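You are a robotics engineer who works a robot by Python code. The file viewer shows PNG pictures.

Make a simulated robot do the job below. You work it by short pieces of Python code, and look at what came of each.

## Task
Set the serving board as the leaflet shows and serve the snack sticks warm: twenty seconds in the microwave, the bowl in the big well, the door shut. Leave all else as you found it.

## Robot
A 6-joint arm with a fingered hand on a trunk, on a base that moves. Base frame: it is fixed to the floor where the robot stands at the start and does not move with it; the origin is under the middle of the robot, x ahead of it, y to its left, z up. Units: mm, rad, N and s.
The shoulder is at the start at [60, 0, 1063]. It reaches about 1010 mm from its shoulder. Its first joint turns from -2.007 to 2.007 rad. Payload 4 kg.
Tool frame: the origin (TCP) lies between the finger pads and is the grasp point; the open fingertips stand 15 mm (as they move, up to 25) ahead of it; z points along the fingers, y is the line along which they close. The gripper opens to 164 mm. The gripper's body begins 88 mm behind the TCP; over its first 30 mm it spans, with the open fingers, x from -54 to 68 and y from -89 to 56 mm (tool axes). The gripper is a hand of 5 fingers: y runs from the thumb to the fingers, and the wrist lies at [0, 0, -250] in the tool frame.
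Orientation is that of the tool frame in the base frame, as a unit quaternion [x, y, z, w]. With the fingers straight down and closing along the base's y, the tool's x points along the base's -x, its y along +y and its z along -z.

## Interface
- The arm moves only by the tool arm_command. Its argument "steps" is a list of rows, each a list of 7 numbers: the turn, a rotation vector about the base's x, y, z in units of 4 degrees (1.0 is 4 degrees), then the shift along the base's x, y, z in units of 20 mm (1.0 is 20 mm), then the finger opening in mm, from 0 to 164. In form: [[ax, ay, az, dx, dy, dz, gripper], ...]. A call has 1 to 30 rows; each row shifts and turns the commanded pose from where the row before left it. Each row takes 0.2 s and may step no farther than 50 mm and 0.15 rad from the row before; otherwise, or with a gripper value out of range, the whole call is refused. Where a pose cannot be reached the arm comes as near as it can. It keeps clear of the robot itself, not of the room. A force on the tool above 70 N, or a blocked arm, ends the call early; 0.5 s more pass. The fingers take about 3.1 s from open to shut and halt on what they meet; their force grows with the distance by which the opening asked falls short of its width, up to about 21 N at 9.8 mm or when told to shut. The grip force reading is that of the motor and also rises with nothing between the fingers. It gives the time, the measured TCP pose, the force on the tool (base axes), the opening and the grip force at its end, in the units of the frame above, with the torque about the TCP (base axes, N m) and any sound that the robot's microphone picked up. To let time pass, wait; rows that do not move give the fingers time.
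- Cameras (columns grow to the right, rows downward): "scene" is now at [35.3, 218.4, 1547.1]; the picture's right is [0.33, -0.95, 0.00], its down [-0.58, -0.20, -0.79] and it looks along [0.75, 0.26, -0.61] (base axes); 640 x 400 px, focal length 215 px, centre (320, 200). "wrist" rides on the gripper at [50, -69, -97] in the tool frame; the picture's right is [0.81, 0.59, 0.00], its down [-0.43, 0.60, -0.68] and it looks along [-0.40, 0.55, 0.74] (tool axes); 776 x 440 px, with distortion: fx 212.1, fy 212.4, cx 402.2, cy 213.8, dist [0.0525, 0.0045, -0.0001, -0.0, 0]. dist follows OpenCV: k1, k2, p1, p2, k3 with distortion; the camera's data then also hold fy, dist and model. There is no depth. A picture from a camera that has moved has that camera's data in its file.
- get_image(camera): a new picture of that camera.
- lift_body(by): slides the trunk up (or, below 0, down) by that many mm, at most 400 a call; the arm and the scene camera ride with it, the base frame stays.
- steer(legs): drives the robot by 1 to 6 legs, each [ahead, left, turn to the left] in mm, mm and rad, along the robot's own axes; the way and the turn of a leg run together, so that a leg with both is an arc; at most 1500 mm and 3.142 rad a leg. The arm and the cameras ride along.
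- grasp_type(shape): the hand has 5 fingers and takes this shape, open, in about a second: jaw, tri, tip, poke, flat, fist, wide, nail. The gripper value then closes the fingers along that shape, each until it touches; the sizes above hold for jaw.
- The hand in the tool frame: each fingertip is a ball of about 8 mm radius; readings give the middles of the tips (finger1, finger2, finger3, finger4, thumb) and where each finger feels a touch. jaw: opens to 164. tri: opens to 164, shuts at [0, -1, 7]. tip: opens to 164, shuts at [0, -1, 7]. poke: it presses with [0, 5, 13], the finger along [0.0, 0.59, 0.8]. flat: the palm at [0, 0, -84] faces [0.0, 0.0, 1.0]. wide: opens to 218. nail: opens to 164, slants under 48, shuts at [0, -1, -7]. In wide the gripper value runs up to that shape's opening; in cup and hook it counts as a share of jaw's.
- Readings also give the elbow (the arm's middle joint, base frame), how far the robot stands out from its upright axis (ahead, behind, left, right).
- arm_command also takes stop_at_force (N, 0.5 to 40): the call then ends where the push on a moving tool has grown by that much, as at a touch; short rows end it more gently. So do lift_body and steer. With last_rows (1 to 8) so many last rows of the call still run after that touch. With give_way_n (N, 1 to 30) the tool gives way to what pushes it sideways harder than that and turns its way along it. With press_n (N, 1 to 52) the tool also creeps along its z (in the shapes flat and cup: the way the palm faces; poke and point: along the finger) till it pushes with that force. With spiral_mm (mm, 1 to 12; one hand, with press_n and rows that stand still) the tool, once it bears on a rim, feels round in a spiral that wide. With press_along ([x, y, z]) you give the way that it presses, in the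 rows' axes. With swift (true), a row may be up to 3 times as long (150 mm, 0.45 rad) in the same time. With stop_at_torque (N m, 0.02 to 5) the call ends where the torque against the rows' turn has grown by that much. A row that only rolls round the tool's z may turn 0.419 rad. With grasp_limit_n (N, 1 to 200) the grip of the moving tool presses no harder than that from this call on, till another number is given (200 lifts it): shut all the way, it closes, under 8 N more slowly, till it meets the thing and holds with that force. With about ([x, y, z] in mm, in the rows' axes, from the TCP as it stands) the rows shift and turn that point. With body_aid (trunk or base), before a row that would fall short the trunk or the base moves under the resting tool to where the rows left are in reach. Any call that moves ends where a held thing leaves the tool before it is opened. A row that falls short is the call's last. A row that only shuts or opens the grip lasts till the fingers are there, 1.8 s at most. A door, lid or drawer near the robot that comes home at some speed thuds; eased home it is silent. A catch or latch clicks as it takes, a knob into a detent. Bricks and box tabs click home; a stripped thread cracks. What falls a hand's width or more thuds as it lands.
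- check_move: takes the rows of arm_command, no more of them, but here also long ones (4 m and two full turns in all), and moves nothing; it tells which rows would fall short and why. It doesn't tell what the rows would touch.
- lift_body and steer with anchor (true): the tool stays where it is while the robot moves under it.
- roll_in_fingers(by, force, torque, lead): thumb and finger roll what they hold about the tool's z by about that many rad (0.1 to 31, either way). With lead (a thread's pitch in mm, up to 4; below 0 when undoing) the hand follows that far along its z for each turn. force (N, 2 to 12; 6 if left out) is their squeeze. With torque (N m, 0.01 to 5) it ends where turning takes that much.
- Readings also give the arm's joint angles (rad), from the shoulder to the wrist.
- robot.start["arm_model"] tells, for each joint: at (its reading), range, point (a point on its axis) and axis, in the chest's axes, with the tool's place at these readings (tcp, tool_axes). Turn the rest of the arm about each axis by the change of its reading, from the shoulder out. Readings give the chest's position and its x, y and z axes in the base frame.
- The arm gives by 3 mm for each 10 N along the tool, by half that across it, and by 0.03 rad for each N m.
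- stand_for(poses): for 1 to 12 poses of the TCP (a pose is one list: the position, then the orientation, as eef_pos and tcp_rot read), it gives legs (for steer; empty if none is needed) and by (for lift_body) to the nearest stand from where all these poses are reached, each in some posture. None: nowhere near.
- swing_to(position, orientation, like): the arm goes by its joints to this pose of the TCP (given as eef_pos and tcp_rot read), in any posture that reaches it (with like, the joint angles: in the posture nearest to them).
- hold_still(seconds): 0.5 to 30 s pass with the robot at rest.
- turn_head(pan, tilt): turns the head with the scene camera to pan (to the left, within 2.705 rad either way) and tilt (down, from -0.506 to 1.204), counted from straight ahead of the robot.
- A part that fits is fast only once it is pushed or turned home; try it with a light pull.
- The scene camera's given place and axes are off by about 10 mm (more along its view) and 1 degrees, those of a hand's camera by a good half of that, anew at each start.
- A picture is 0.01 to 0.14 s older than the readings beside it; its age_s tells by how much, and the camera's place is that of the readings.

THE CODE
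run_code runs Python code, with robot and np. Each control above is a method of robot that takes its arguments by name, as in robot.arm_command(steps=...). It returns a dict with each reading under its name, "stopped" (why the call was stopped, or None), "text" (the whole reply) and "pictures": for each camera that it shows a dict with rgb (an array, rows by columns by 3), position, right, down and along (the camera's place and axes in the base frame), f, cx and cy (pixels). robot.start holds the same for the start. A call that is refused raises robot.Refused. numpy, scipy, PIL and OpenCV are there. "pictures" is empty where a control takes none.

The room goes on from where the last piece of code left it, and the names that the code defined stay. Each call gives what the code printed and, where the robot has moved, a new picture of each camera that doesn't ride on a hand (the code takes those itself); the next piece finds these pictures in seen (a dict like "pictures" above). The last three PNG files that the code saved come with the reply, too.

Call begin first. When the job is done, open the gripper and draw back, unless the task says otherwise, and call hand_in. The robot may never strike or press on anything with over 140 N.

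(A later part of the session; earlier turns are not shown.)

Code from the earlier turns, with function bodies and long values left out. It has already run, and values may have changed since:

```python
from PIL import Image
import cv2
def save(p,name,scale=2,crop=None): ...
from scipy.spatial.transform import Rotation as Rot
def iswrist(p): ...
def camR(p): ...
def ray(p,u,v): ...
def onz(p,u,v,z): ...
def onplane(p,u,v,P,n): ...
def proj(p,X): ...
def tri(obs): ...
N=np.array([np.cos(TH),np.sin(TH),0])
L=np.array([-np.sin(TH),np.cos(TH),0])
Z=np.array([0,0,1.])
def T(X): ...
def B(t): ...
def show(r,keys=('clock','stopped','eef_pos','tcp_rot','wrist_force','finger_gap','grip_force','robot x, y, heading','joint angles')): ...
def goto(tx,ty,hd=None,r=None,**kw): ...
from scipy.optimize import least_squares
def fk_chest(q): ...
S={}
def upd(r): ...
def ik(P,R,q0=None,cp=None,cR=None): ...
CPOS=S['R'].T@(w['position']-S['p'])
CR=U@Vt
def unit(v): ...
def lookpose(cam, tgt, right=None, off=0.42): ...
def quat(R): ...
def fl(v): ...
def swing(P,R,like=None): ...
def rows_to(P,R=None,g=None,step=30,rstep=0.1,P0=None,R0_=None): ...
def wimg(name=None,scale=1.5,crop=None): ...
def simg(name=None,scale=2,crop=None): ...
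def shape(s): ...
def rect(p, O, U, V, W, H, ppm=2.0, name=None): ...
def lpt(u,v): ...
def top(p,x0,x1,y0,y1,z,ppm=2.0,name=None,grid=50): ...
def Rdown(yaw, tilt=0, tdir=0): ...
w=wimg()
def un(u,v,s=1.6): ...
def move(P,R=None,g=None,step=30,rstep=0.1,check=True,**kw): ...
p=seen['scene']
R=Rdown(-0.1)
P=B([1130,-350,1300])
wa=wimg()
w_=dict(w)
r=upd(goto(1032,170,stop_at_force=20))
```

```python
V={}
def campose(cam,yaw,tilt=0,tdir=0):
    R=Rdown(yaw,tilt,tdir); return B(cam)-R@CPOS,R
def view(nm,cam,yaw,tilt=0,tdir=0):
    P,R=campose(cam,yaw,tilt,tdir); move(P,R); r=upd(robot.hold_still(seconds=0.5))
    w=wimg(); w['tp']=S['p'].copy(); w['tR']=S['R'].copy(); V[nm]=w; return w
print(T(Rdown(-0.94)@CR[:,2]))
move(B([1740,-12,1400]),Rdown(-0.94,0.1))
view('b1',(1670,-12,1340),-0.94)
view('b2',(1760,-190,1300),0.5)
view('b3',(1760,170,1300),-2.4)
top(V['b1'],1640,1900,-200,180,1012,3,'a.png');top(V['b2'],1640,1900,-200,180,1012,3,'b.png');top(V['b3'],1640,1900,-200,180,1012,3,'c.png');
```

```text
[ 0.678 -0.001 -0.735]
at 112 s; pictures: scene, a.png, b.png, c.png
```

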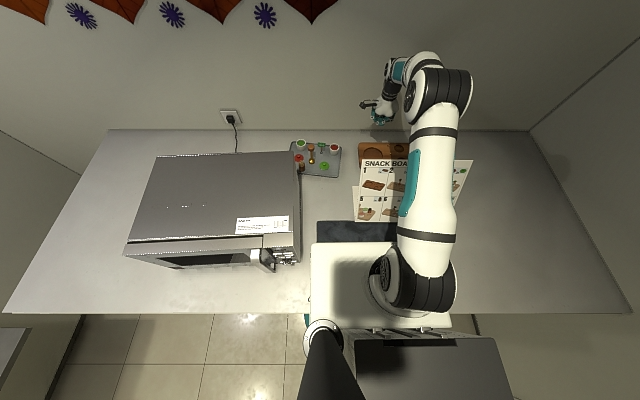

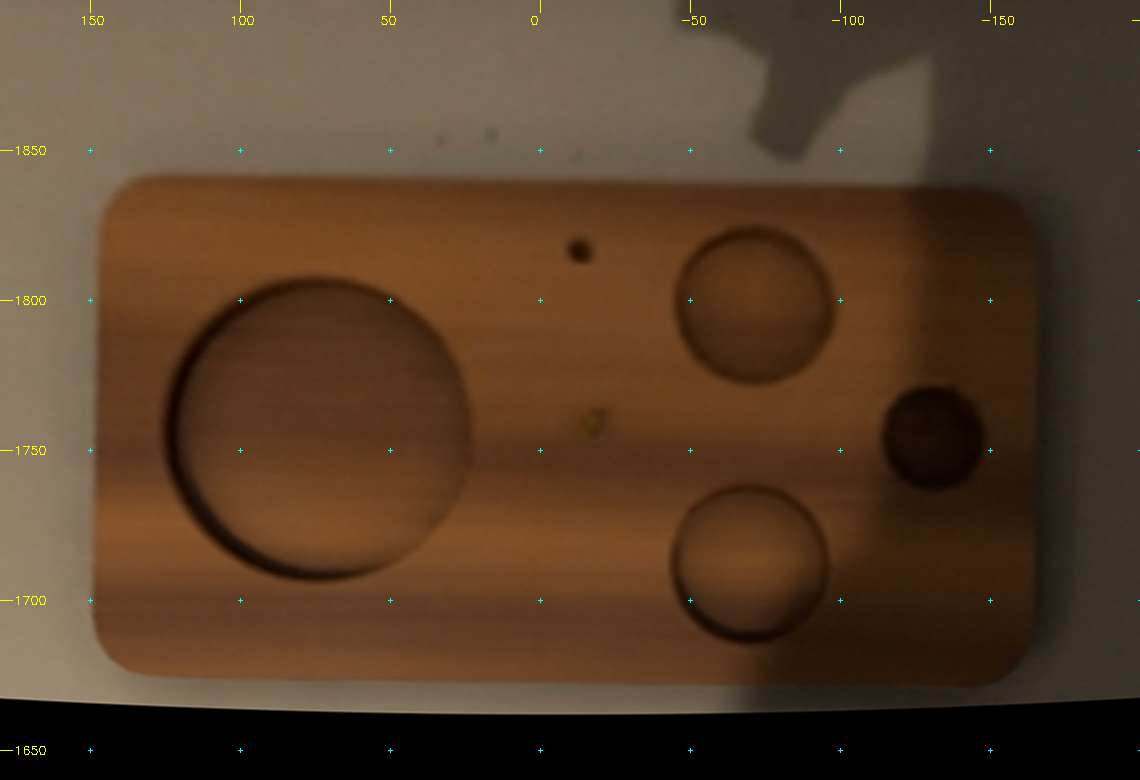

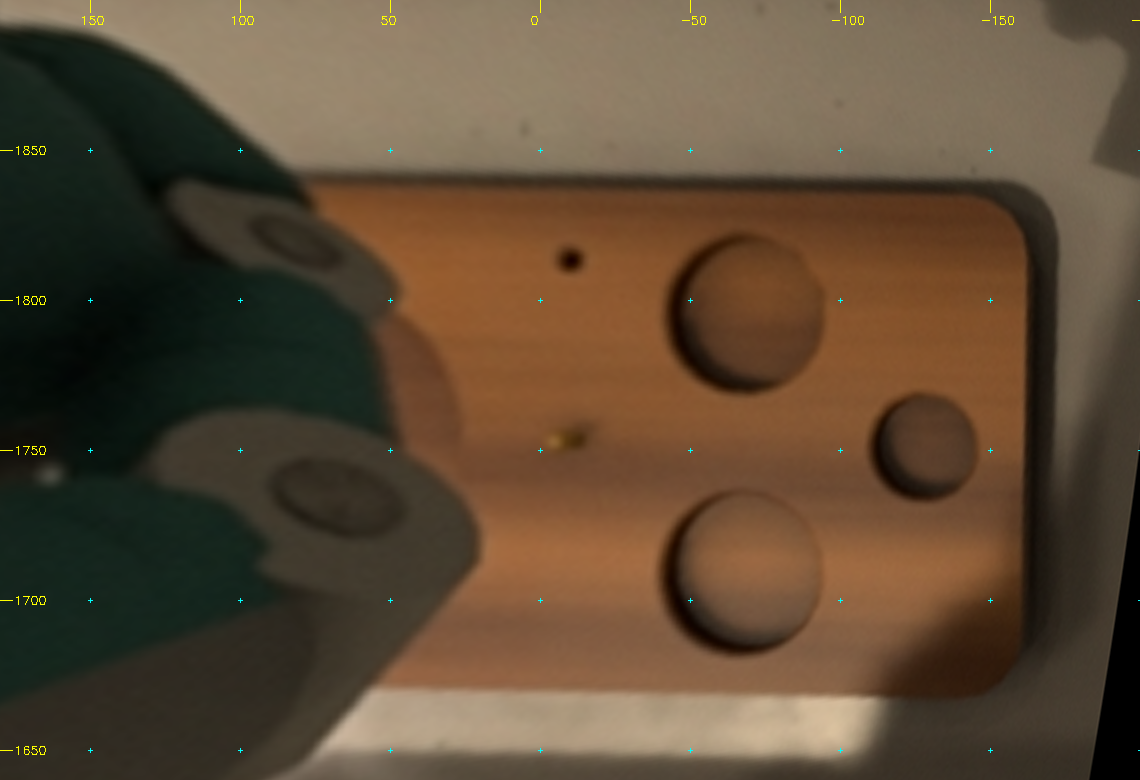

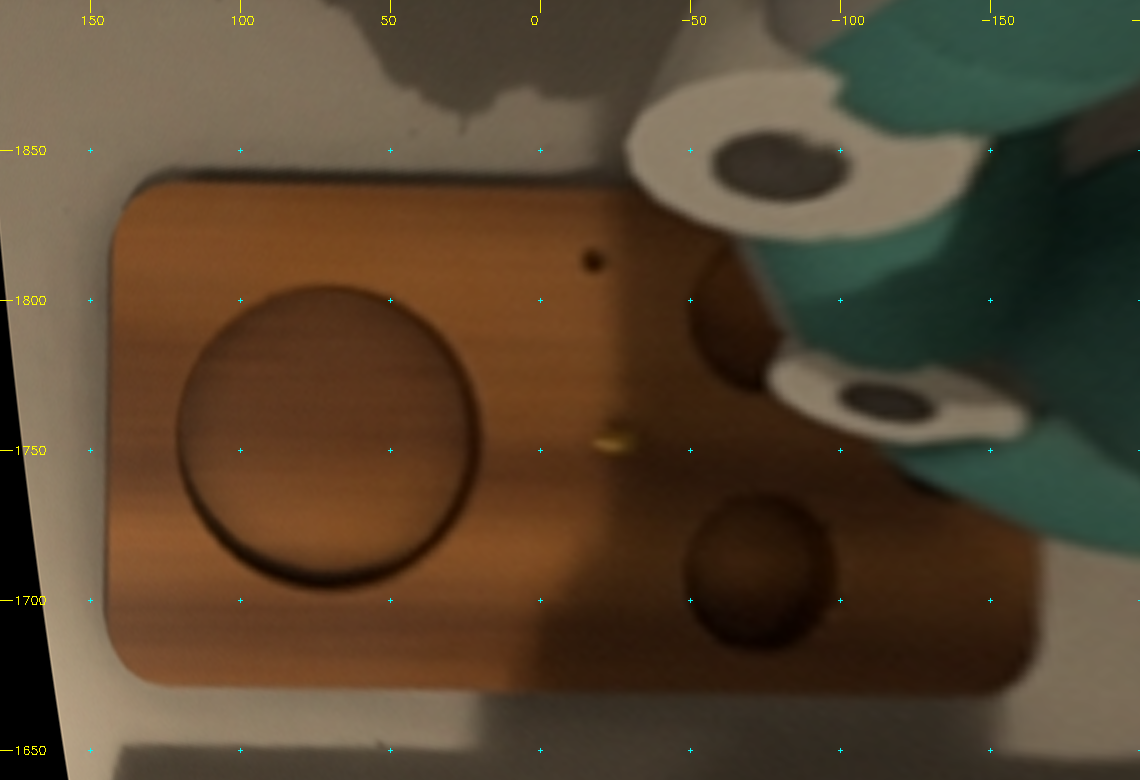

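```python
view('b4',(1690,40,1220),-1.1,0.1)
move(S['p']+Z*100)
view('t1',(1640,330,1330),-0.75,0.1,0.3)
view('t2',(1720,190,1250),0.5,0.15,0.8)
top(V['b4'],1640,1900,-200,180,1012,3,'a.png');top(V['t1'],1620,1900,200,560,1000,3,'b.png');
Image.fromarray(cv2.resize(V['t2']['rgb'][::-1,::-1][200:,150:620],None,fx=3,fy=3,interpolation=cv2.INTER_CUBIC)).save('c.png')
```

```text
at 125 s; pictures: scene, a.png, b.png, c.png
```

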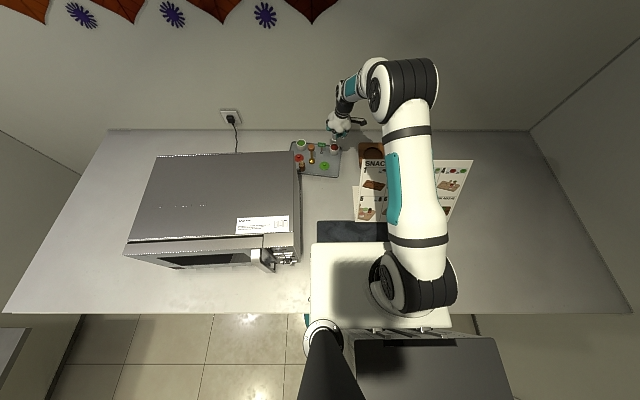

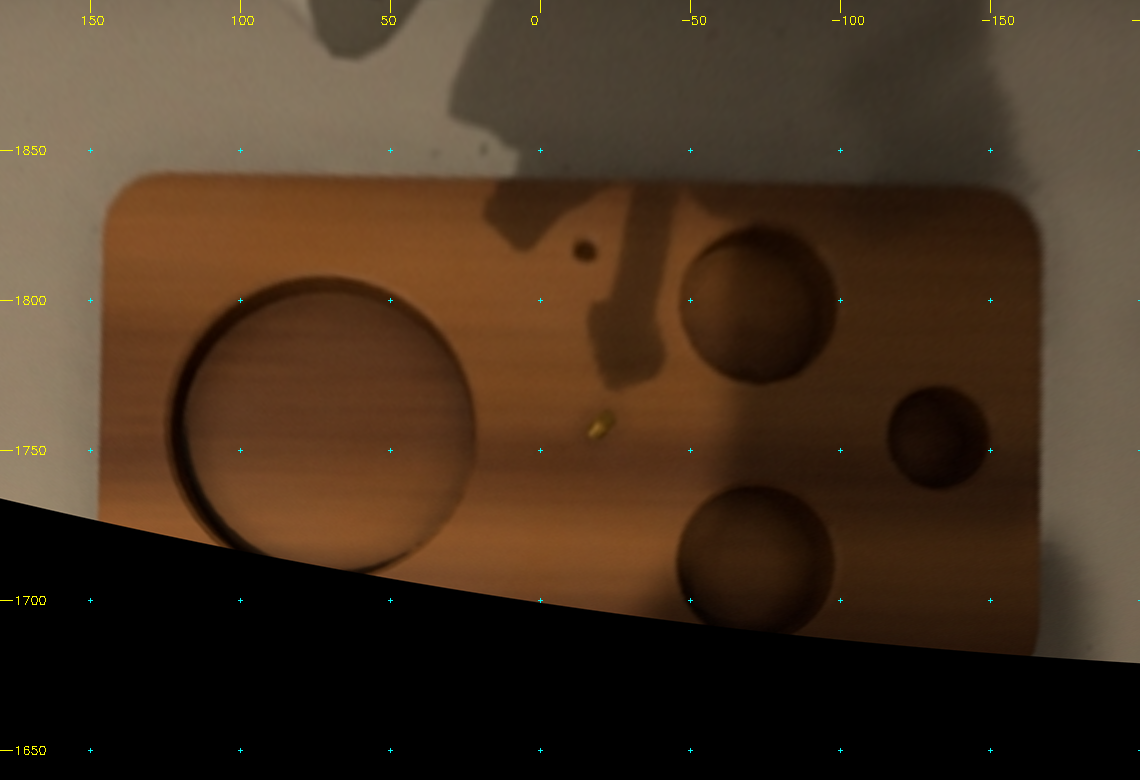

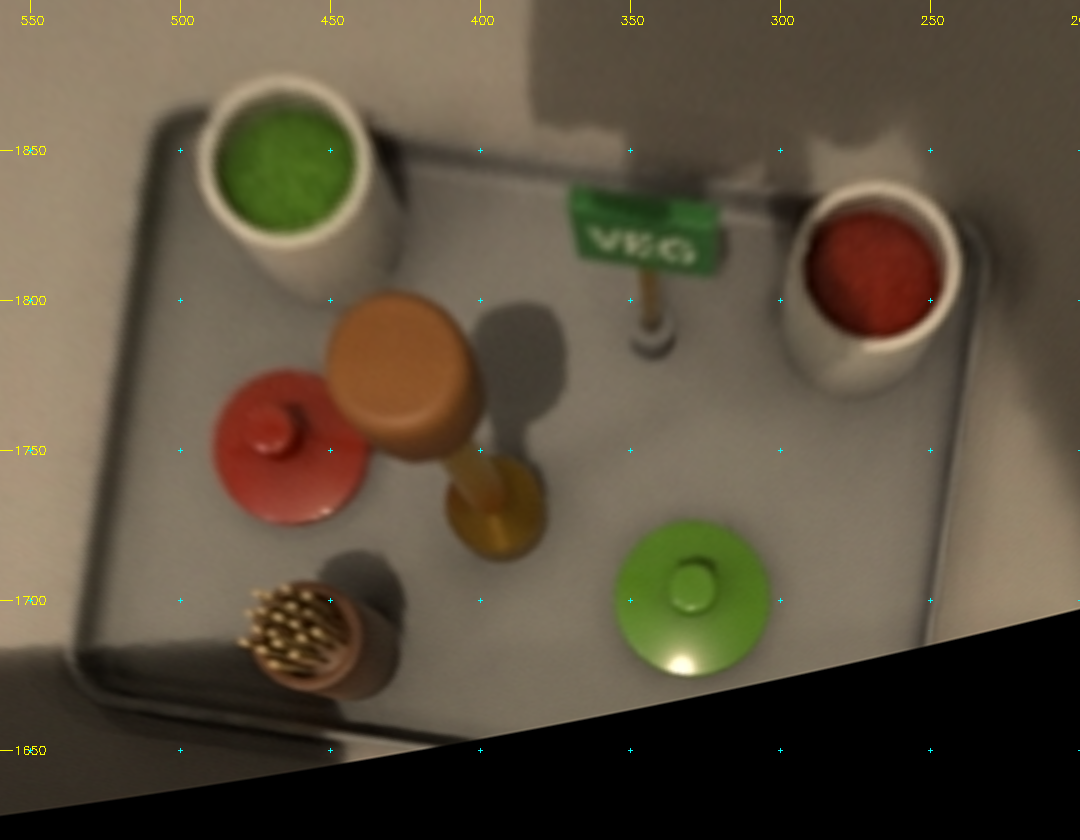

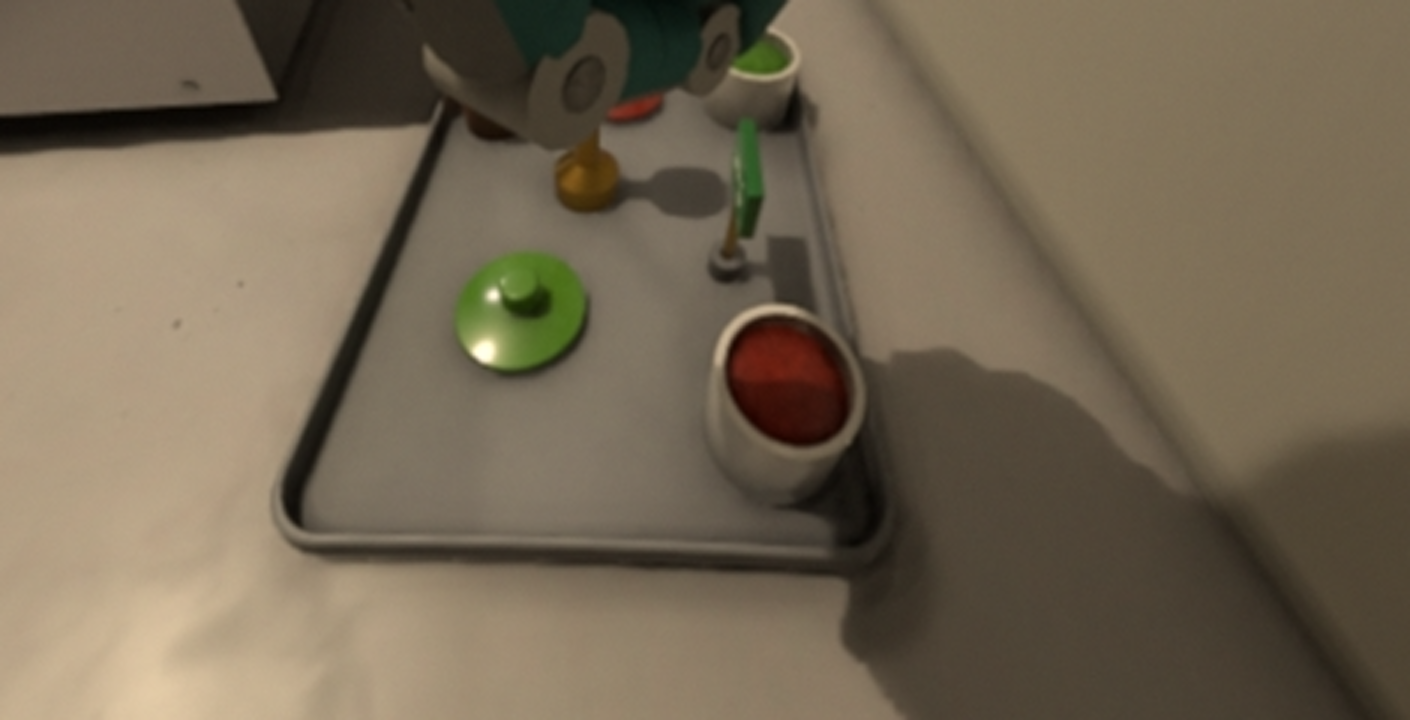

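```python
def r2raw(p,u,v,x1,y1,z,ppm): return proj(p,B([x1-v/ppm,y1-u/ppm,z]))[0]
OBS=[]
for vn,d in dict(b1=dict(hole=(580,250),gw=(755,305),rw=(750,563),sw=(933,438),bw=(318,429)),
                 b2=dict(hole=(570,259),gw=(746,313),rw=(742,572),sw=(923,446)),
                 b3=dict(hole=(593,261),bw=(329,437),rw=(759,572)),
                 b4=dict(hole=(585,250),gw=(758,303),sw=(938,437),bw=(320.5,428),rw=(755,565))).items():
    for k,uv in d.items(): OBS.append((vn,k,r2raw(V[vn],*uv,1900,180,1012,3)))
CAL=np.zeros(6)
def cal(p,c=None):
    c=CAL if c is None else c
    if p.get('cal'): p=p['raw']
    Rc=camR(p); q=dict(p); q['raw']=p; q['cal']=True
    q['position']=np.array(p['position'])+Rc@c[:3]
    R2=Rc@Rot.from_rotvec(c[3:]).as_matrix(); q['right'],q['down'],q['along']=R2.T
    return q
def BA(OBS,prior=(4,0.008),extra=None):
    names=sorted({k for _,k,_ in OBS})
    X0=[tri([(V[vn],*uv) for vn,k2,uv in OBS if k2==k])[0] for k in names]
    def f(x):
        c=x[:6]; X=x[6:].reshape(-1,3); res=[]
        cs={vn:cal(V[vn],c) for vn in {o[0] for o in OBS}}
        for vn,k,uv in OBS: res+=list((proj(cs[vn],X[names.index(k)])[0]-uv)/0.4)
        res+=list(c[:3]/prior[0])+list(c[3:]/prior[1])
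        if extra: res+=list(extra(c,dict(zip(names,X))))
        return np.array(res)
    s=least_squares(f,np.r_[np.zeros(6),np.ravel(X0)],x_scale=np.r_[1,1,1,.003,.003,.003,np.ones(3*len(names))])
    cov=np.linalg.inv(s.jac.T@s.jac)
    print('cal',s.x[:3],np.degrees(s.x[3:6]),'sd',np.sqrt(np.diag(cov))[:3],np.degrees(np.sqrt(np.diag(cov))[3:6]),'rms',np.sqrt(np.mean(s.fun[:2*len(OBS)]**2))*0.4)
    out={k:T(X) for k,X in zip(names,s.x[6:].reshape(-1,3))}
    for i,k in enumerate(names): print(k,out[k],np.sqrt(np.diag(cov))[6+3*i:9+3*i])
    return s.x[:6],out
CAL,PTS=BA(OBS)
```

```text
cal [ 0.824 -2.425 -1.452] [-0.04  -0.125 -0.111] sd [0.964 3.064 1.96 ] [0.183 0.18  0.302] rms 0.1772046399806827
bw [1754.09    73.448 1013.243] [0.469 0.555 3.941]
gw [1795.618  -71.506 1012.613] [0.455 0.421 3.743]
hole [1812.767  -13.699 1013.716] [0.4   0.329 3.655]
rw [1709.148  -70.284 1012.635] [0.583 0.679 3.741]
sw [1751.19  -130.626 1013.331] [0.661 0.624 3.81 ]
at 125 s; pictures: none, as the robot has not moved
```

```python
move(S['p']+Z*80)
view('t3',(1740,230,1330),0.55,0.1,0.8)
view('t4',(1640,340,1270),-0.6,0.25,0.4)
def zoom(p,X,rad=60,sc=6,name=None,marks=(),rot=False):
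    uv=proj(p,X)[0]; u0,v0=int(uv[0]-rad),int(uv[1]-rad)
    M=np.array([[sc,0,-u0*sc],[0,sc,-v0*sc]],float)
    im=cv2.warpAffine(np.asarray(p['rgb']),M,(2*rad*sc,2*rad*sc),flags=cv2.INTER_CUBIC)
    for m in marks:
        q=(proj(p,m)-[u0,v0])*sc
        if len(q)==1: cv2.drawMarker(im,tuple(int(round(a)) for a in q[0]),(0,255,255),0,9,1)
        else:
            for a in q: cv2.circle(im,(int(round(a[0])),int(round(a[1]))),1,(0,255,255),-1)
    if name: Image.fromarray(im).save(name)
    return im,(u0,v0,sc)
for nm,f in (('t2','a.png'),('t3','b.png'),('t4','c.png')):
    top(cal(V[nm]),1620,1900,200,600,1000,3,f); print(nm,T(V[nm]['position']))
```

```text
t2 [1720.601  187.782 1248.7  ]
t3 [1739.044  229.048 1329.4  ]
t4 [1637.522  338.486 1270.6  ]
at 132 s; pictures: scene, a.png, b.png, c.png
```

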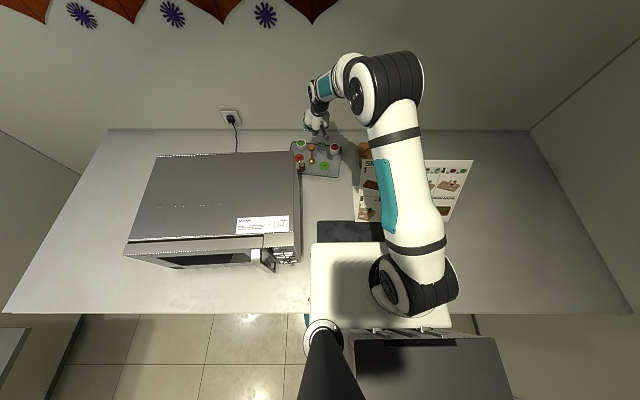

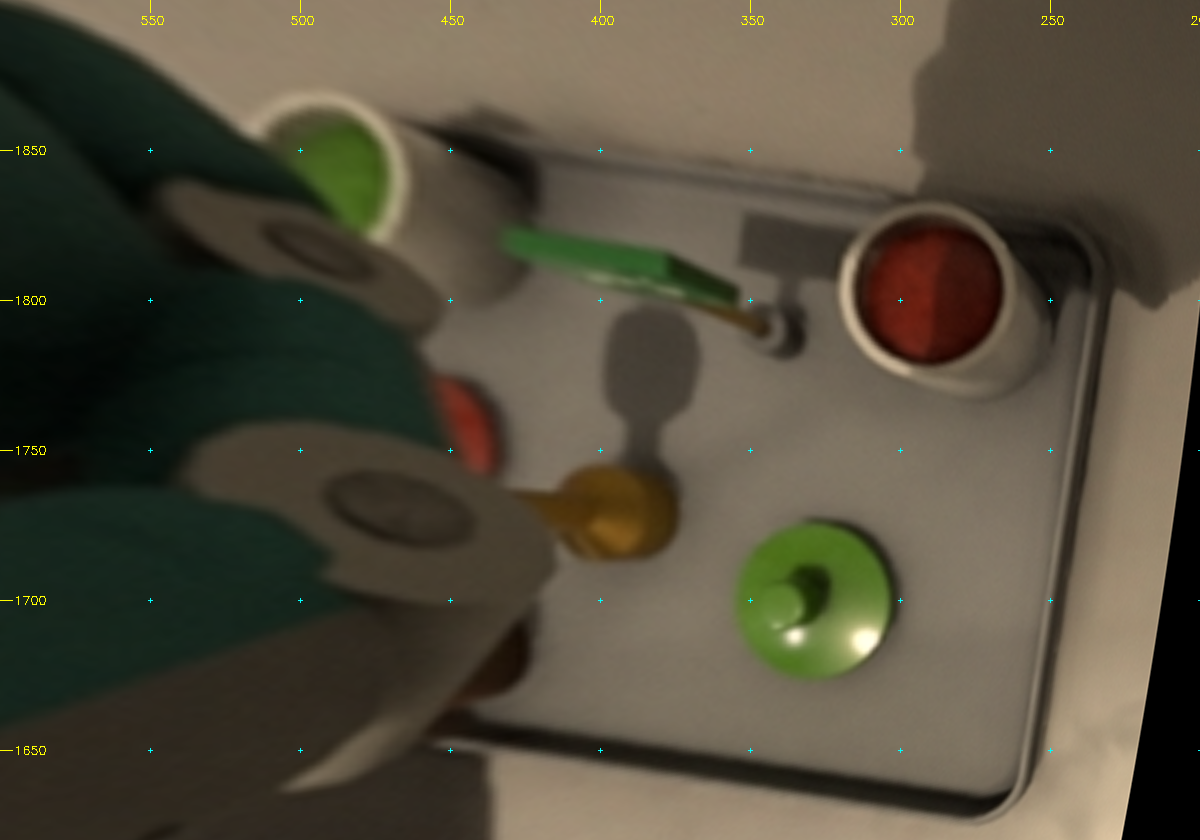

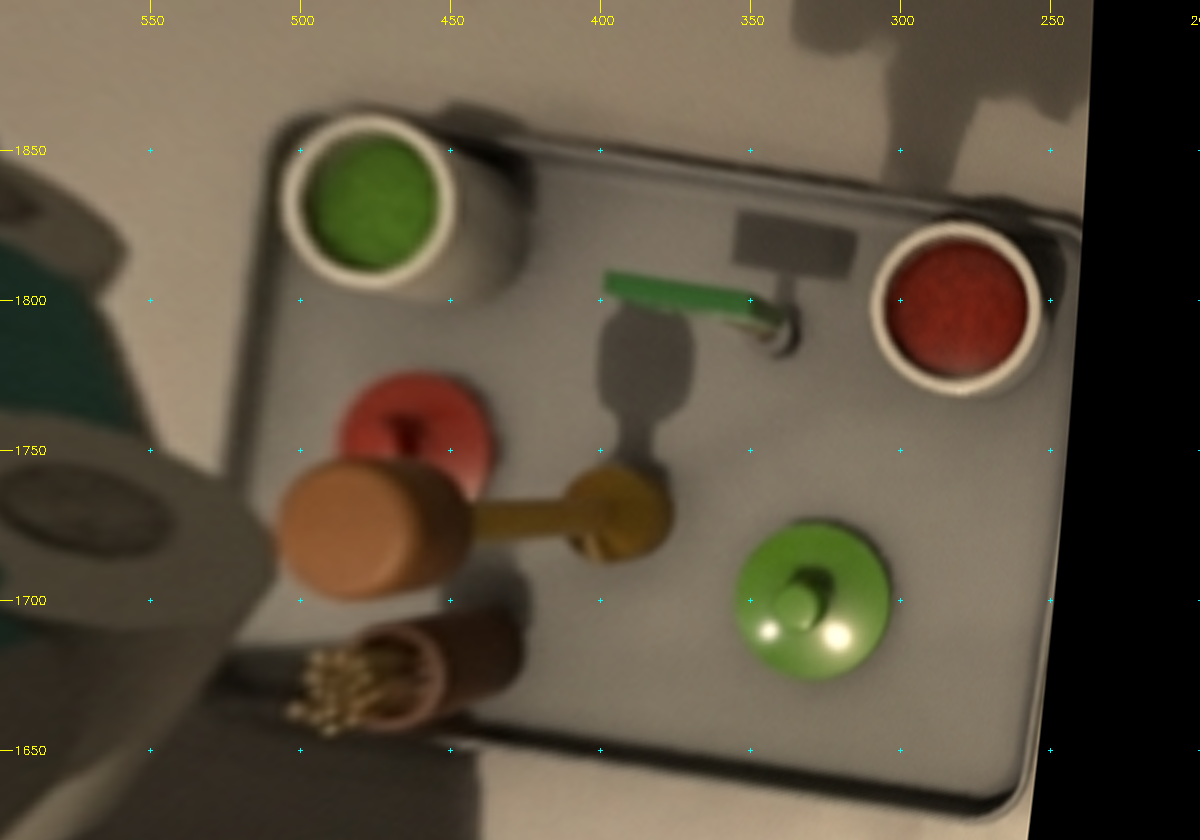

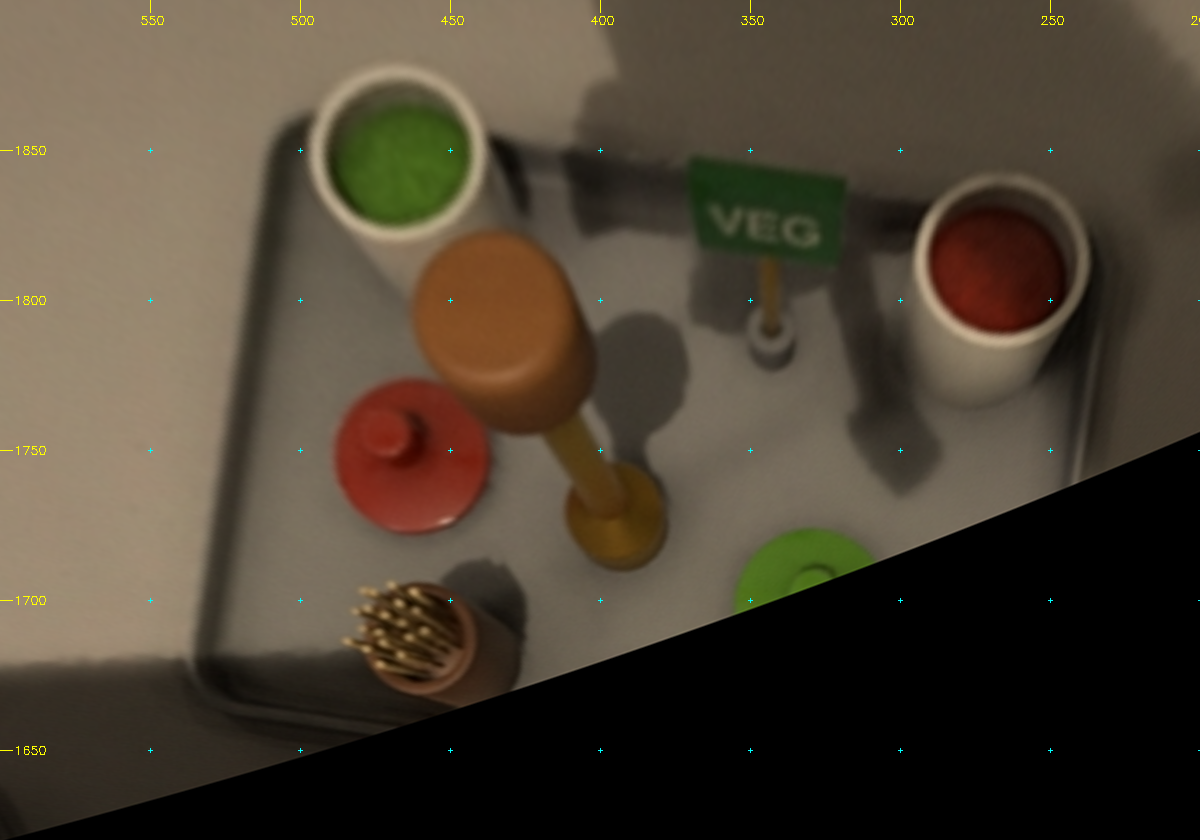

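```python
for k,uv in dict(grim=(284,161),rrim=(876,266),ptop=(394,361),rknob=(268,428),rdisc=(291,446),gknob=(692,586),gdisc=(691,597),stop=(645,195),sock=(652,333),prim=(306,637)).items():
    OBS.append(('t1',k,r2raw(V['t1'],*uv,1900,560,1000,3)))
for vn,d in dict(t2=dict(rrim=(927,291),gknob=(783,605),gdisc=(813,600),sock=(770,330),stop=(587,252)),
  t3=dict(grim=(369,201),rrim=(956,308),ptop=(347,528),gknob=(797,607),gdisc=(812,600),rdisc=(416,447),stop=(678,292),prim=(391,677)),
  t4=dict(grim=(398,152),rrim=(1002,260),ptop=(492,307),rknob=(385,432),rdisc=(412,455),stop=(768,172),sock=(771,330),prim=(420,638))).items():
    for k,uv in d.items(): OBS.append((vn,k,r2raw(cal(V[vn]),*uv,1900,600,1000,3)))
CAL1,PTS=BA(OBS)
for vn in V:
    print(vn,[ (k,(proj(cal(V[vn],CAL1),B(PTS[k]))[0]-uv).round(1).tolist()) for v2,k,uv in OBS if v2==vn])
```

```text
cal [ 0.332 -0.756 -2.689] [-0.044  0.002  0.009] sd [0.678 1.817 1.123] [0.134 0.128 0.153] rms 0.319442842292665
bw [1754.247   73.493 1016.024] [0.378 0.386 2.252]
gdisc [1699.056  329.859 1000.919] [0.394 0.494 2.199]
gknob [1699.119  329.374 1018.08 ] [0.383 0.476 2.182]
grim [1822.639  451.54  1035.536] [0.765 1.125 2.258]
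gw [1795.532  -71.066 1015.022] [0.412 0.341 2.133]
hole [1812.715  -13.466 1016.347] [0.397 0.312 2.036]
prim [1680.346  444.454 1036.811] [0.427 0.957 2.249]
ptop [1728.467  394.55  1116.539] [0.405 0.544 2.076]
rdisc [1750.406  465.108  997.059] [0.525 1.209 2.467]
rknob [1749.389  464.464 1016.743] [1.8   4.031 6.891]
rrim [1790.129  275.617 1037.657] [0.404 0.339 2.13 ]
rw [1709.328  -69.821 1015.177] [0.401 0.422 2.095]
sock [1788.579  343.088 1002.435] [0.506 0.527 2.158]
stop [1788.624  342.37  1072.705] [0.375 0.387 2.031]
sw [1751.237 -130.069 1015.49 ] [0.426 0.43  2.149]
b1 [('hole', [-0.3, -0.3]), ('gw', [-0.0, -0.1]), ('rw', [-0.5, -0.7]), ('sw', [-0.1, -0.1]), ('bw', [-0.2, 0.0])]
b2 [('hole', [-0.1, 0.2]), ('gw', [-0.4, 0.3]), ('rw', [-0.3, 0.2]), ('sw', [-0.4, 0.2])]
b3 [('hole', [0.1, -0.1]), ('bw', [-0.2, -0.1]), ('rw', [-0.2, 0.1])]
b4 [('hole', [0.1, 0.1]), ('gw', [-0.2, -0.2]), ('sw', [-0.1, -0.2]), ('bw', [0.1, 0.1]), ('rw', [0.3, 0.2])]
t1 [('grim', [0.1, 0.0]), ('rrim', [0.6, 0.1]), ('ptop', [0.1, 0.0]), ('rknob', [0.3, -0.1]), ('rdisc', [0.3, -0.0]), ('gknob', [0.0, 0.1]), ('gdisc', [0.2, 0.4]), ('stop', [0.5, -1.1]), ('sock', [0.1, 1.6]), ('prim', [0.1, 0.2])]
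t2 [('rrim', [0.4, -0.4]), ('gknob', [0.1, -0.0]), ('gdisc', [0.3, -0.1]), ('sock', [0.6, -0.2]), ('stop', [-0.3, 0.3])]
t3 [('grim', [0.0, -0.1]), ('rrim', [0.2, -0.1]), ('ptop', [0.1, -0.2]), ('gknob', [-0.1, -0.0]), ('gdisc', [0.1, -0.2]), ('rdisc', [0.1, -0.1]), ('stop', [-0.3, -0.1]), ('prim', [0.1, 0.0])]
t4 [('grim', [-0.1, 0.0]), ('rrim', [-0.2, 0.5]), ('ptop', [-0.0, 0.1]), ('rknob', [-0.3, 0.0]), ('rdisc', [-0.3, 0.0]), ('stop', [-0.4, 0.4]), ('sock', [-0.1, -0.8]), ('prim', [-0.1, -0.1])]
at 132 s; pictures: none, as the robot has not moved
```

```python
CAL=CAL1
def grip(g,n=None,**kw):
    if n is None: n=1+int(abs(g-S['r']['finger_gap'])/80)
    S['g']=g
    return upd(robot.arm_command(steps=[[0,0,0,0,0,0,float(g)]]*(n+1),**kw))
move(B([1650,330,1400]),Rdown(-0.9,0.3,0.3))
zt=B(unit([0.45,0.85,-0.25])); vd=B(unit([0.75,0.1,-0.65])); 
xt=unit(vd-zt*(vd@zt))
for sg in (1,-1):
    R=np.array([sg*xt,np.cross(zt,sg*xt),zt]).T
    print(ik(B([1430,500,1560]),R))
```

```text
(array([-0.442, -0.314,  0.   ,  2.502, -1.185, -0.729, -1.543]), 30.873665192748692)
(array([-0.441, -0.314,  0.   ,  2.502,  1.956,  0.73 , -1.543]), 30.767564739235606)
at 134 s; pictures: scene
```

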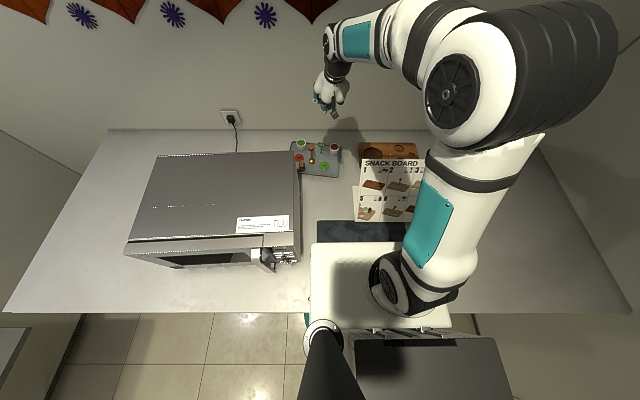

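```python
zt=B(unit([0.35,0.92,-0.12])); vd=B(unit([0.82,0.15,-0.55])); 
xt=unit(vd-zt*(vd@zt)); PH=B([1500,490,1610])
for sg in (1,-1):
    R=np.array([sg*xt,np.cross(zt,sg*xt),zt]).T
    print(ik(PH,R),np.linalg.norm(Rot.from_matrix(R@S['R'].T).as_rotvec()))
    print(robot.check_move(steps=rows_to(PH,R))['text'][:200])
print(S['q'])
```

```text
(array([-0.269, -0.218,  0.   ,  2.319, -1.336, -0.969, -1.528]), 5.162401278922294e-13) 2.928331498904259
would fall short: row 17, 18, 19, 20, 21, 22, 23, 24, 25, 26, 27, 28, 29, 30 (row 17: joint 4 at its end (1 is at the shoulder); short by 8.0 mm and 0.105 rad; another posture of the arm reaches the l
(array([-0.269, -0.218,  0.   ,  2.318,  1.806,  0.969, -1.528]), 5.075222855087788e-11) 1.2919880133689923
every row is in reach
fingertips at the last pose, as now bent (base frame): [[1293.0, 889.0, 1603.0], [1273.0, 871.0, 1612.0], [1276.0, 860.0, 1610.0], [1269.0, 839.0, 1636.0], [1307.0, 834.0, 1662.0
[-0.276  0.251  0.     1.796  0.01   0.785 -0.4  ]
at 134 s; pictures: scene
```

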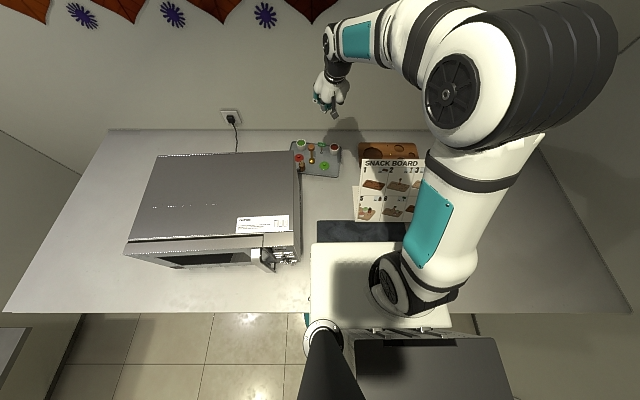

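```python
RH=np.array([-xt,np.cross(zt,-xt),zt]).T
move(PH,RH); robot.turn_head(pan=0.2,tilt=0.55)
def handview(ax):
    p=simg(); U=S['R'][:,ax]; Vv=S['R'][:,2]
    im=rect(p,S['p']-U*140-Vv*200,U,Vv,280,240,2).copy()
    for a in range(-100,101,50):
        for b in range(-150,1,50): cv2.drawMarker(im,((140+a)*2,(200+b)*2),(255,0,0),0,7,1)
    return im
A=[]
for sh,g in (('tri',60),('tri',30),('tip',14)):
    if S['r']['shape']!=sh: shape(sh)
    r=grip(g); print(sh,g,r['finger_gap'],r['fingertips']); A.append(handview(1))
Rb=S['R']
move(PH,Rb@Rot.from_rotvec([0,0,np.pi/2]).as_matrix())
Bv=[handview(0)]
for sh,g in (('tri',30),('tri',60)):
    if S['r']['shape']!=sh: shape(sh)
    r=grip(g); Bv.insert(0,handview(0))
Image.fromarray(np.vstack([np.hstack(A),np.hstack(Bv)])).save('a.png')
wimg('b.png');
```

```text
tri 60 61.4 [[110.4, -36.2, -8.0], [22.2, 30.0, 6.0], [-21.7, 30.4, 5.9], [-113.0, -35.8, -11.4], [-0.5, -38.0, 6.1]]
tri 30 29.8 [[110.0, -36.4, -8.7], [11.8, 16.6, 4.8], [-13.0, 15.8, 4.7], [-110.8, -36.2, -9.0], [-0.6, -20.1, 4.6]]
tip 14 13.2 [[112.3, -36.9, -11.0], [8.5, 12.3, 7.6], [-9.1, 11.5, 6.1], [-110.0, -35.3, -7.8], [0.4, -15.1, 6.4]]
at 160 s; pictures: scene, a.png, b.png
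```

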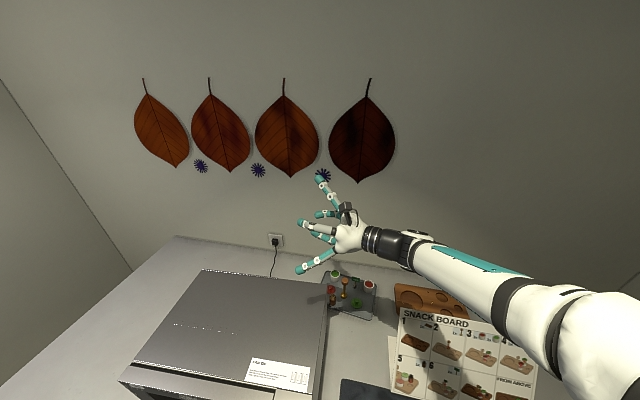

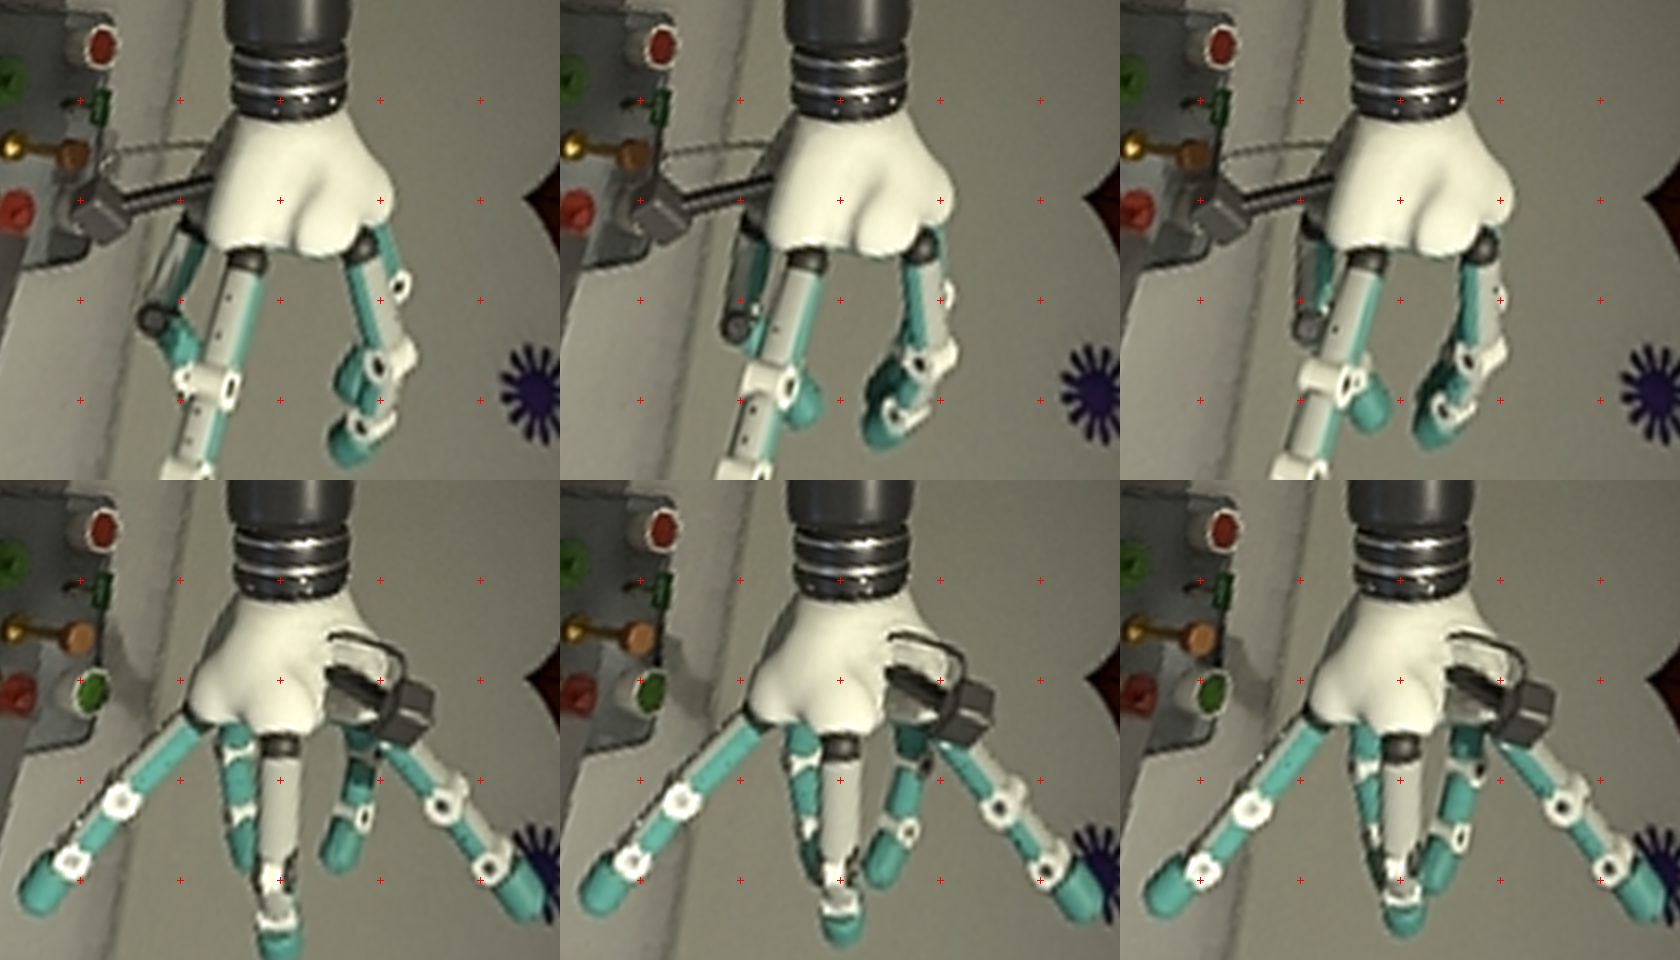

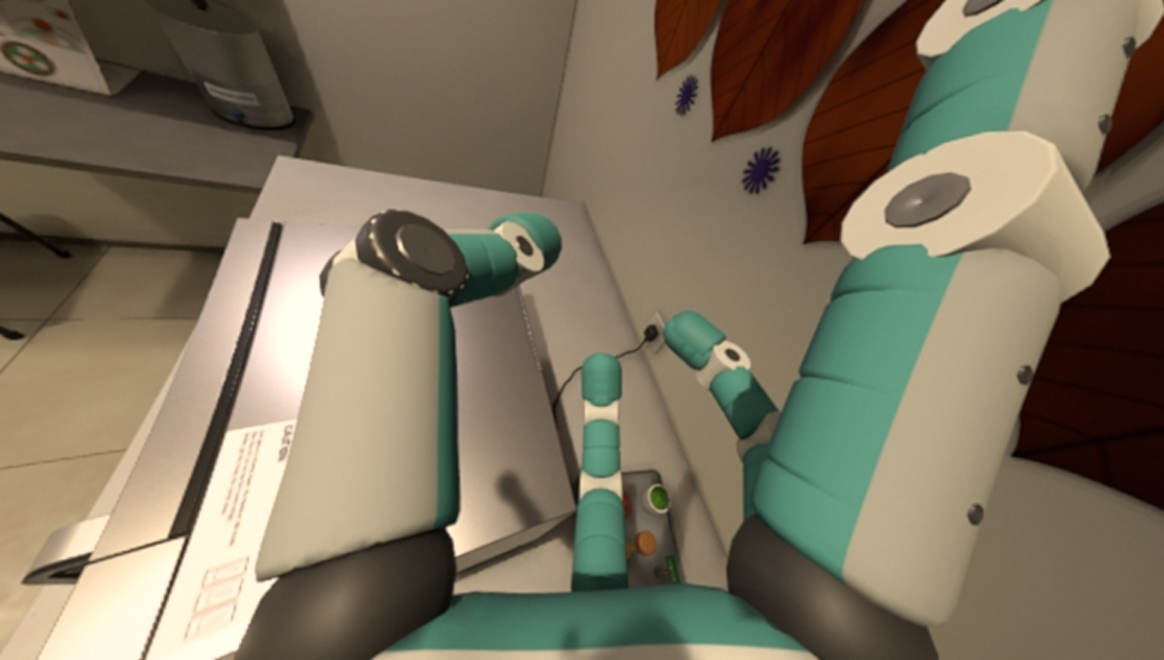

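```python
AZ=np.radians([-90,-18,54,126,198])
def handpts(g,sh='tri'):
    out=[]
    def seg(a,b,r,nm,n=5):
        for t in np.linspace(0,1,n): out.append((*(np.array(a)*(1-t)+np.array(b)*t),r,nm))
    for i,a in enumerate(AZ):
        e=np.array([np.cos(a),np.sin(a),0]); b=e*42+[0,0,-82]
        if i in (1,4) and sh in('tri','tip','nail'):
            seg(b,e*117+[0,0,-9],10,'f%d'%i,9)
        else:
            rho=g/2+7.5; k=e*(34+0.72*rho if rho<55 else 73+(rho-55)*0.4)+[0,0,-38]; d=e*(rho+11*(1 if rho<55 else max(0,(90-rho)/35)))+[0,0,-11]; t=e*rho+[0,0,6]
            seg(b,k,10,'p%d'%i); seg(k,d,10,'m%d'%i,4); seg(d,t,9,'t%d'%i,3)
    for a in np.linspace(0,2*np.pi,16,endpoint=False):
        out.append((40*np.cos(a),40*np.sin(a),-98,17,'palm')); out.append((20*np.cos(a),20*np.sin(a),-98,17,'palm'))
    out.append((0,0,-98,17,'palm'))
    seg((0,0,-125),(0,0,-250),38,'wrist',6); out.append((0,0,-250,55,'wrist'))
    out.append((58,-80,-102,22,'cam')); seg((30,-40,-110),(55,-76,-110),16,'cam',3)
    return np.array([o[:4] for o in out],float),[o[4] for o in out]
def d_cyl(X,c,r,z0,z1):
    a=np.hypot(X[:,0]-c[0],X[:,1]-c[1])-r; b=np.maximum(z0-X[:,2],X[:,2]-z1)
    return np.hypot(np.maximum(a,0),np.maximum(b,0))+np.minimum(np.maximum(a,b),0)
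def d_box(X,lo,hi):
    d=np.maximum(np.array(lo)-X,X-np.array(hi)); return np.linalg.norm(np.maximum(d,0),axis=1)+np.minimum(d.max(1),0)
def d_leaf(X):
    o=np.array([1385,0,993.]); u=unit([146,0,272]); n=np.array([u[2],0,-u[0]])
    Y=np.c_[(X-o)@u,X[:,1],(X-o)@n]
    return np.minimum(d_box(Y,[0,-228,-3],[312,208,8]),d_box(X,[1450,-228,993],[1575,208,1100]))
def postf(c,z): return lambda X: np.minimum(np.minimum(d_cyl(X,c,15.5,z+94,z+122),d_cyl(X,c,5.5,z,z+100)),d_cyl(X,c,15.5,z,z+14))
def cylf(c,r,z0,z1): return lambda X: d_cyl(X,c,r,z0,z1)
OB=dict(table=lambda X:X[:,2]-995,wall=lambda X:1935-X[:,0],mw=lambda X:d_box(X,[1200,440,993],[1578,970,1284]),leaf=d_leaf,
 board=lambda X:d_box(X,[1668,-168,993],[1840,149,1016]),
 post=postf(PTS['ptop'],995),gcup=cylf(PTS['grim'],26,995,1038),rcup=cylf(PTS['rrim'],26,995,1038),
 glid=cylf(PTS['gdisc'],26,995,1018),rlid=cylf(PTS['rdisc'],26,995,1018),picks=cylf(PTS['prim'],18,995,1065),sign=cylf(PTS['stop'],21,995,1074))
TM=np.array([N,L,Z])
def clear(Pt,R,g,skip=(),sh='tri',top=3):
    H,nm=handpts(g,sh); X=(H[:,:3]@R.T)@TM.T+np.array(Pt,float); out=[]
    for k,f in OB.items():
        if k in skip: continue
        d=f(X)-H[:,3]; i=d.argmin(); out.append((round(float(d[i]),1),k,nm[i]))
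    return sorted(out)[:top]
move(PH,RH)
move(B([1650,330,1400]),Rdown(-0.9,0.3,0.3))
shape('tip'); grip(60)
pp=PTS['ptop'].copy(); pp[2]=1108
for yaw in (-2.4,-1.6,-0.94,0,0.6):
    print(yaw,clear(pp,Rdown(yaw),60,('post',)),ik(B(pp),Rdown(yaw)))
```

```text
-2.4 [(30.5, 'picks', 't0'), (31.6, 'sign', 't2'), (75.2, 'gcup', 'f1')] (array([-0.34 ,  1.114,  0.   ,  1.13 ,  0.001,  0.897,  1.167]), 3.0223461964364527e-13)
-1.6 [(26.2, 'sign', 't3'), (39.9, 'picks', 't0'), (50.2, 'mw', 'cam')] (array([-0.34 ,  1.115,  0.   ,  1.13 ,  0.001,  0.897,  0.367]), 2.460706937918975e-13)
-0.94 [(36.6, 'sign', 't3'), (45.6, 'mw', 'f1'), (47.9, 'picks', 't2')] (array([-0.34 ,  1.115,  0.   ,  1.13 ,  0.001,  0.897, -0.293]), 3.449309250987607e-13)
0 [(30.8, 'picks', 't2'), (40.6, 'sign', 't0'), (72.8, 'gcup', 't3')] (array([-0.34 ,  1.114,  0.   ,  1.13 ,  0.001,  0.897, -1.233]), 2.3753287936875127e-13)
0.6 [(27.5, 'sign', 't0'), (33.8, 'picks', 't2'), (69.1, 'gcup', 'f4')] (array([-0.34 ,  1.114,  0.   ,  1.13 ,  0.001,  0.897, -1.833]), 1.8782808121266724e-13)
at 171 s; pictures: scene
```

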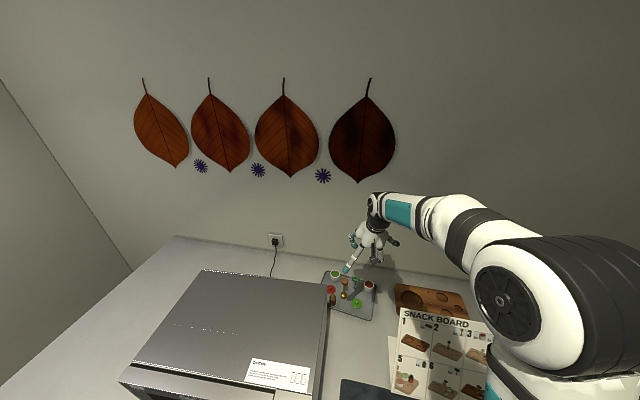

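```python
robot.turn_head(pan=0,tilt=0.9)
def circ(c,r,z=None,n=40):
    z=c[2] if z is None else z
    return np.array([B([c[0]+r*np.cos(a),c[1]+r*np.sin(a),z]) for a in np.linspace(0,2*np.pi,n,endpoint=False)])
def tips(): return S['p']+np.array(S['r']['fingertips'])@S['R'].T
def settle(P,R=None,tol=0.5,n=3):
    for i in range(n):
        upd(robot.hold_still(seconds=0.5))
        e=np.linalg.norm(S['p']-P); a=0 if R is None else np.linalg.norm(Rot.from_matrix(S['R']@R.T).as_rotvec())
        if e<tol and a<0.004: break
        move(P,R,check=False)
    return np.round(T(S['p']-P),1)
def cw(nm=None):
    upd(robot.hold_still(seconds=0.5)); w=wimg(); w['tp']=S['p'].copy(); w['tR']=S['R'].copy()
    if nm: V[nm]=w
    return cal(w)
move(B([pp[0],pp[1],1300]),Rdown(0))
move(B([pp[0],pp[1],1150]),Rdown(0)); print(settle(B([pp[0],pp[1],1150]),Rdown(0)))
w=cw('p1')
zoom(w,B([pp[0],pp[1],1090]),110,4,'a.png',[circ(PTS['ptop'],15),circ(PTS['ptop'],15,995)]+list(tips()));
```

```text
[0.1 0.1 0.2]
at 179 s; pictures: scene, a.png
```

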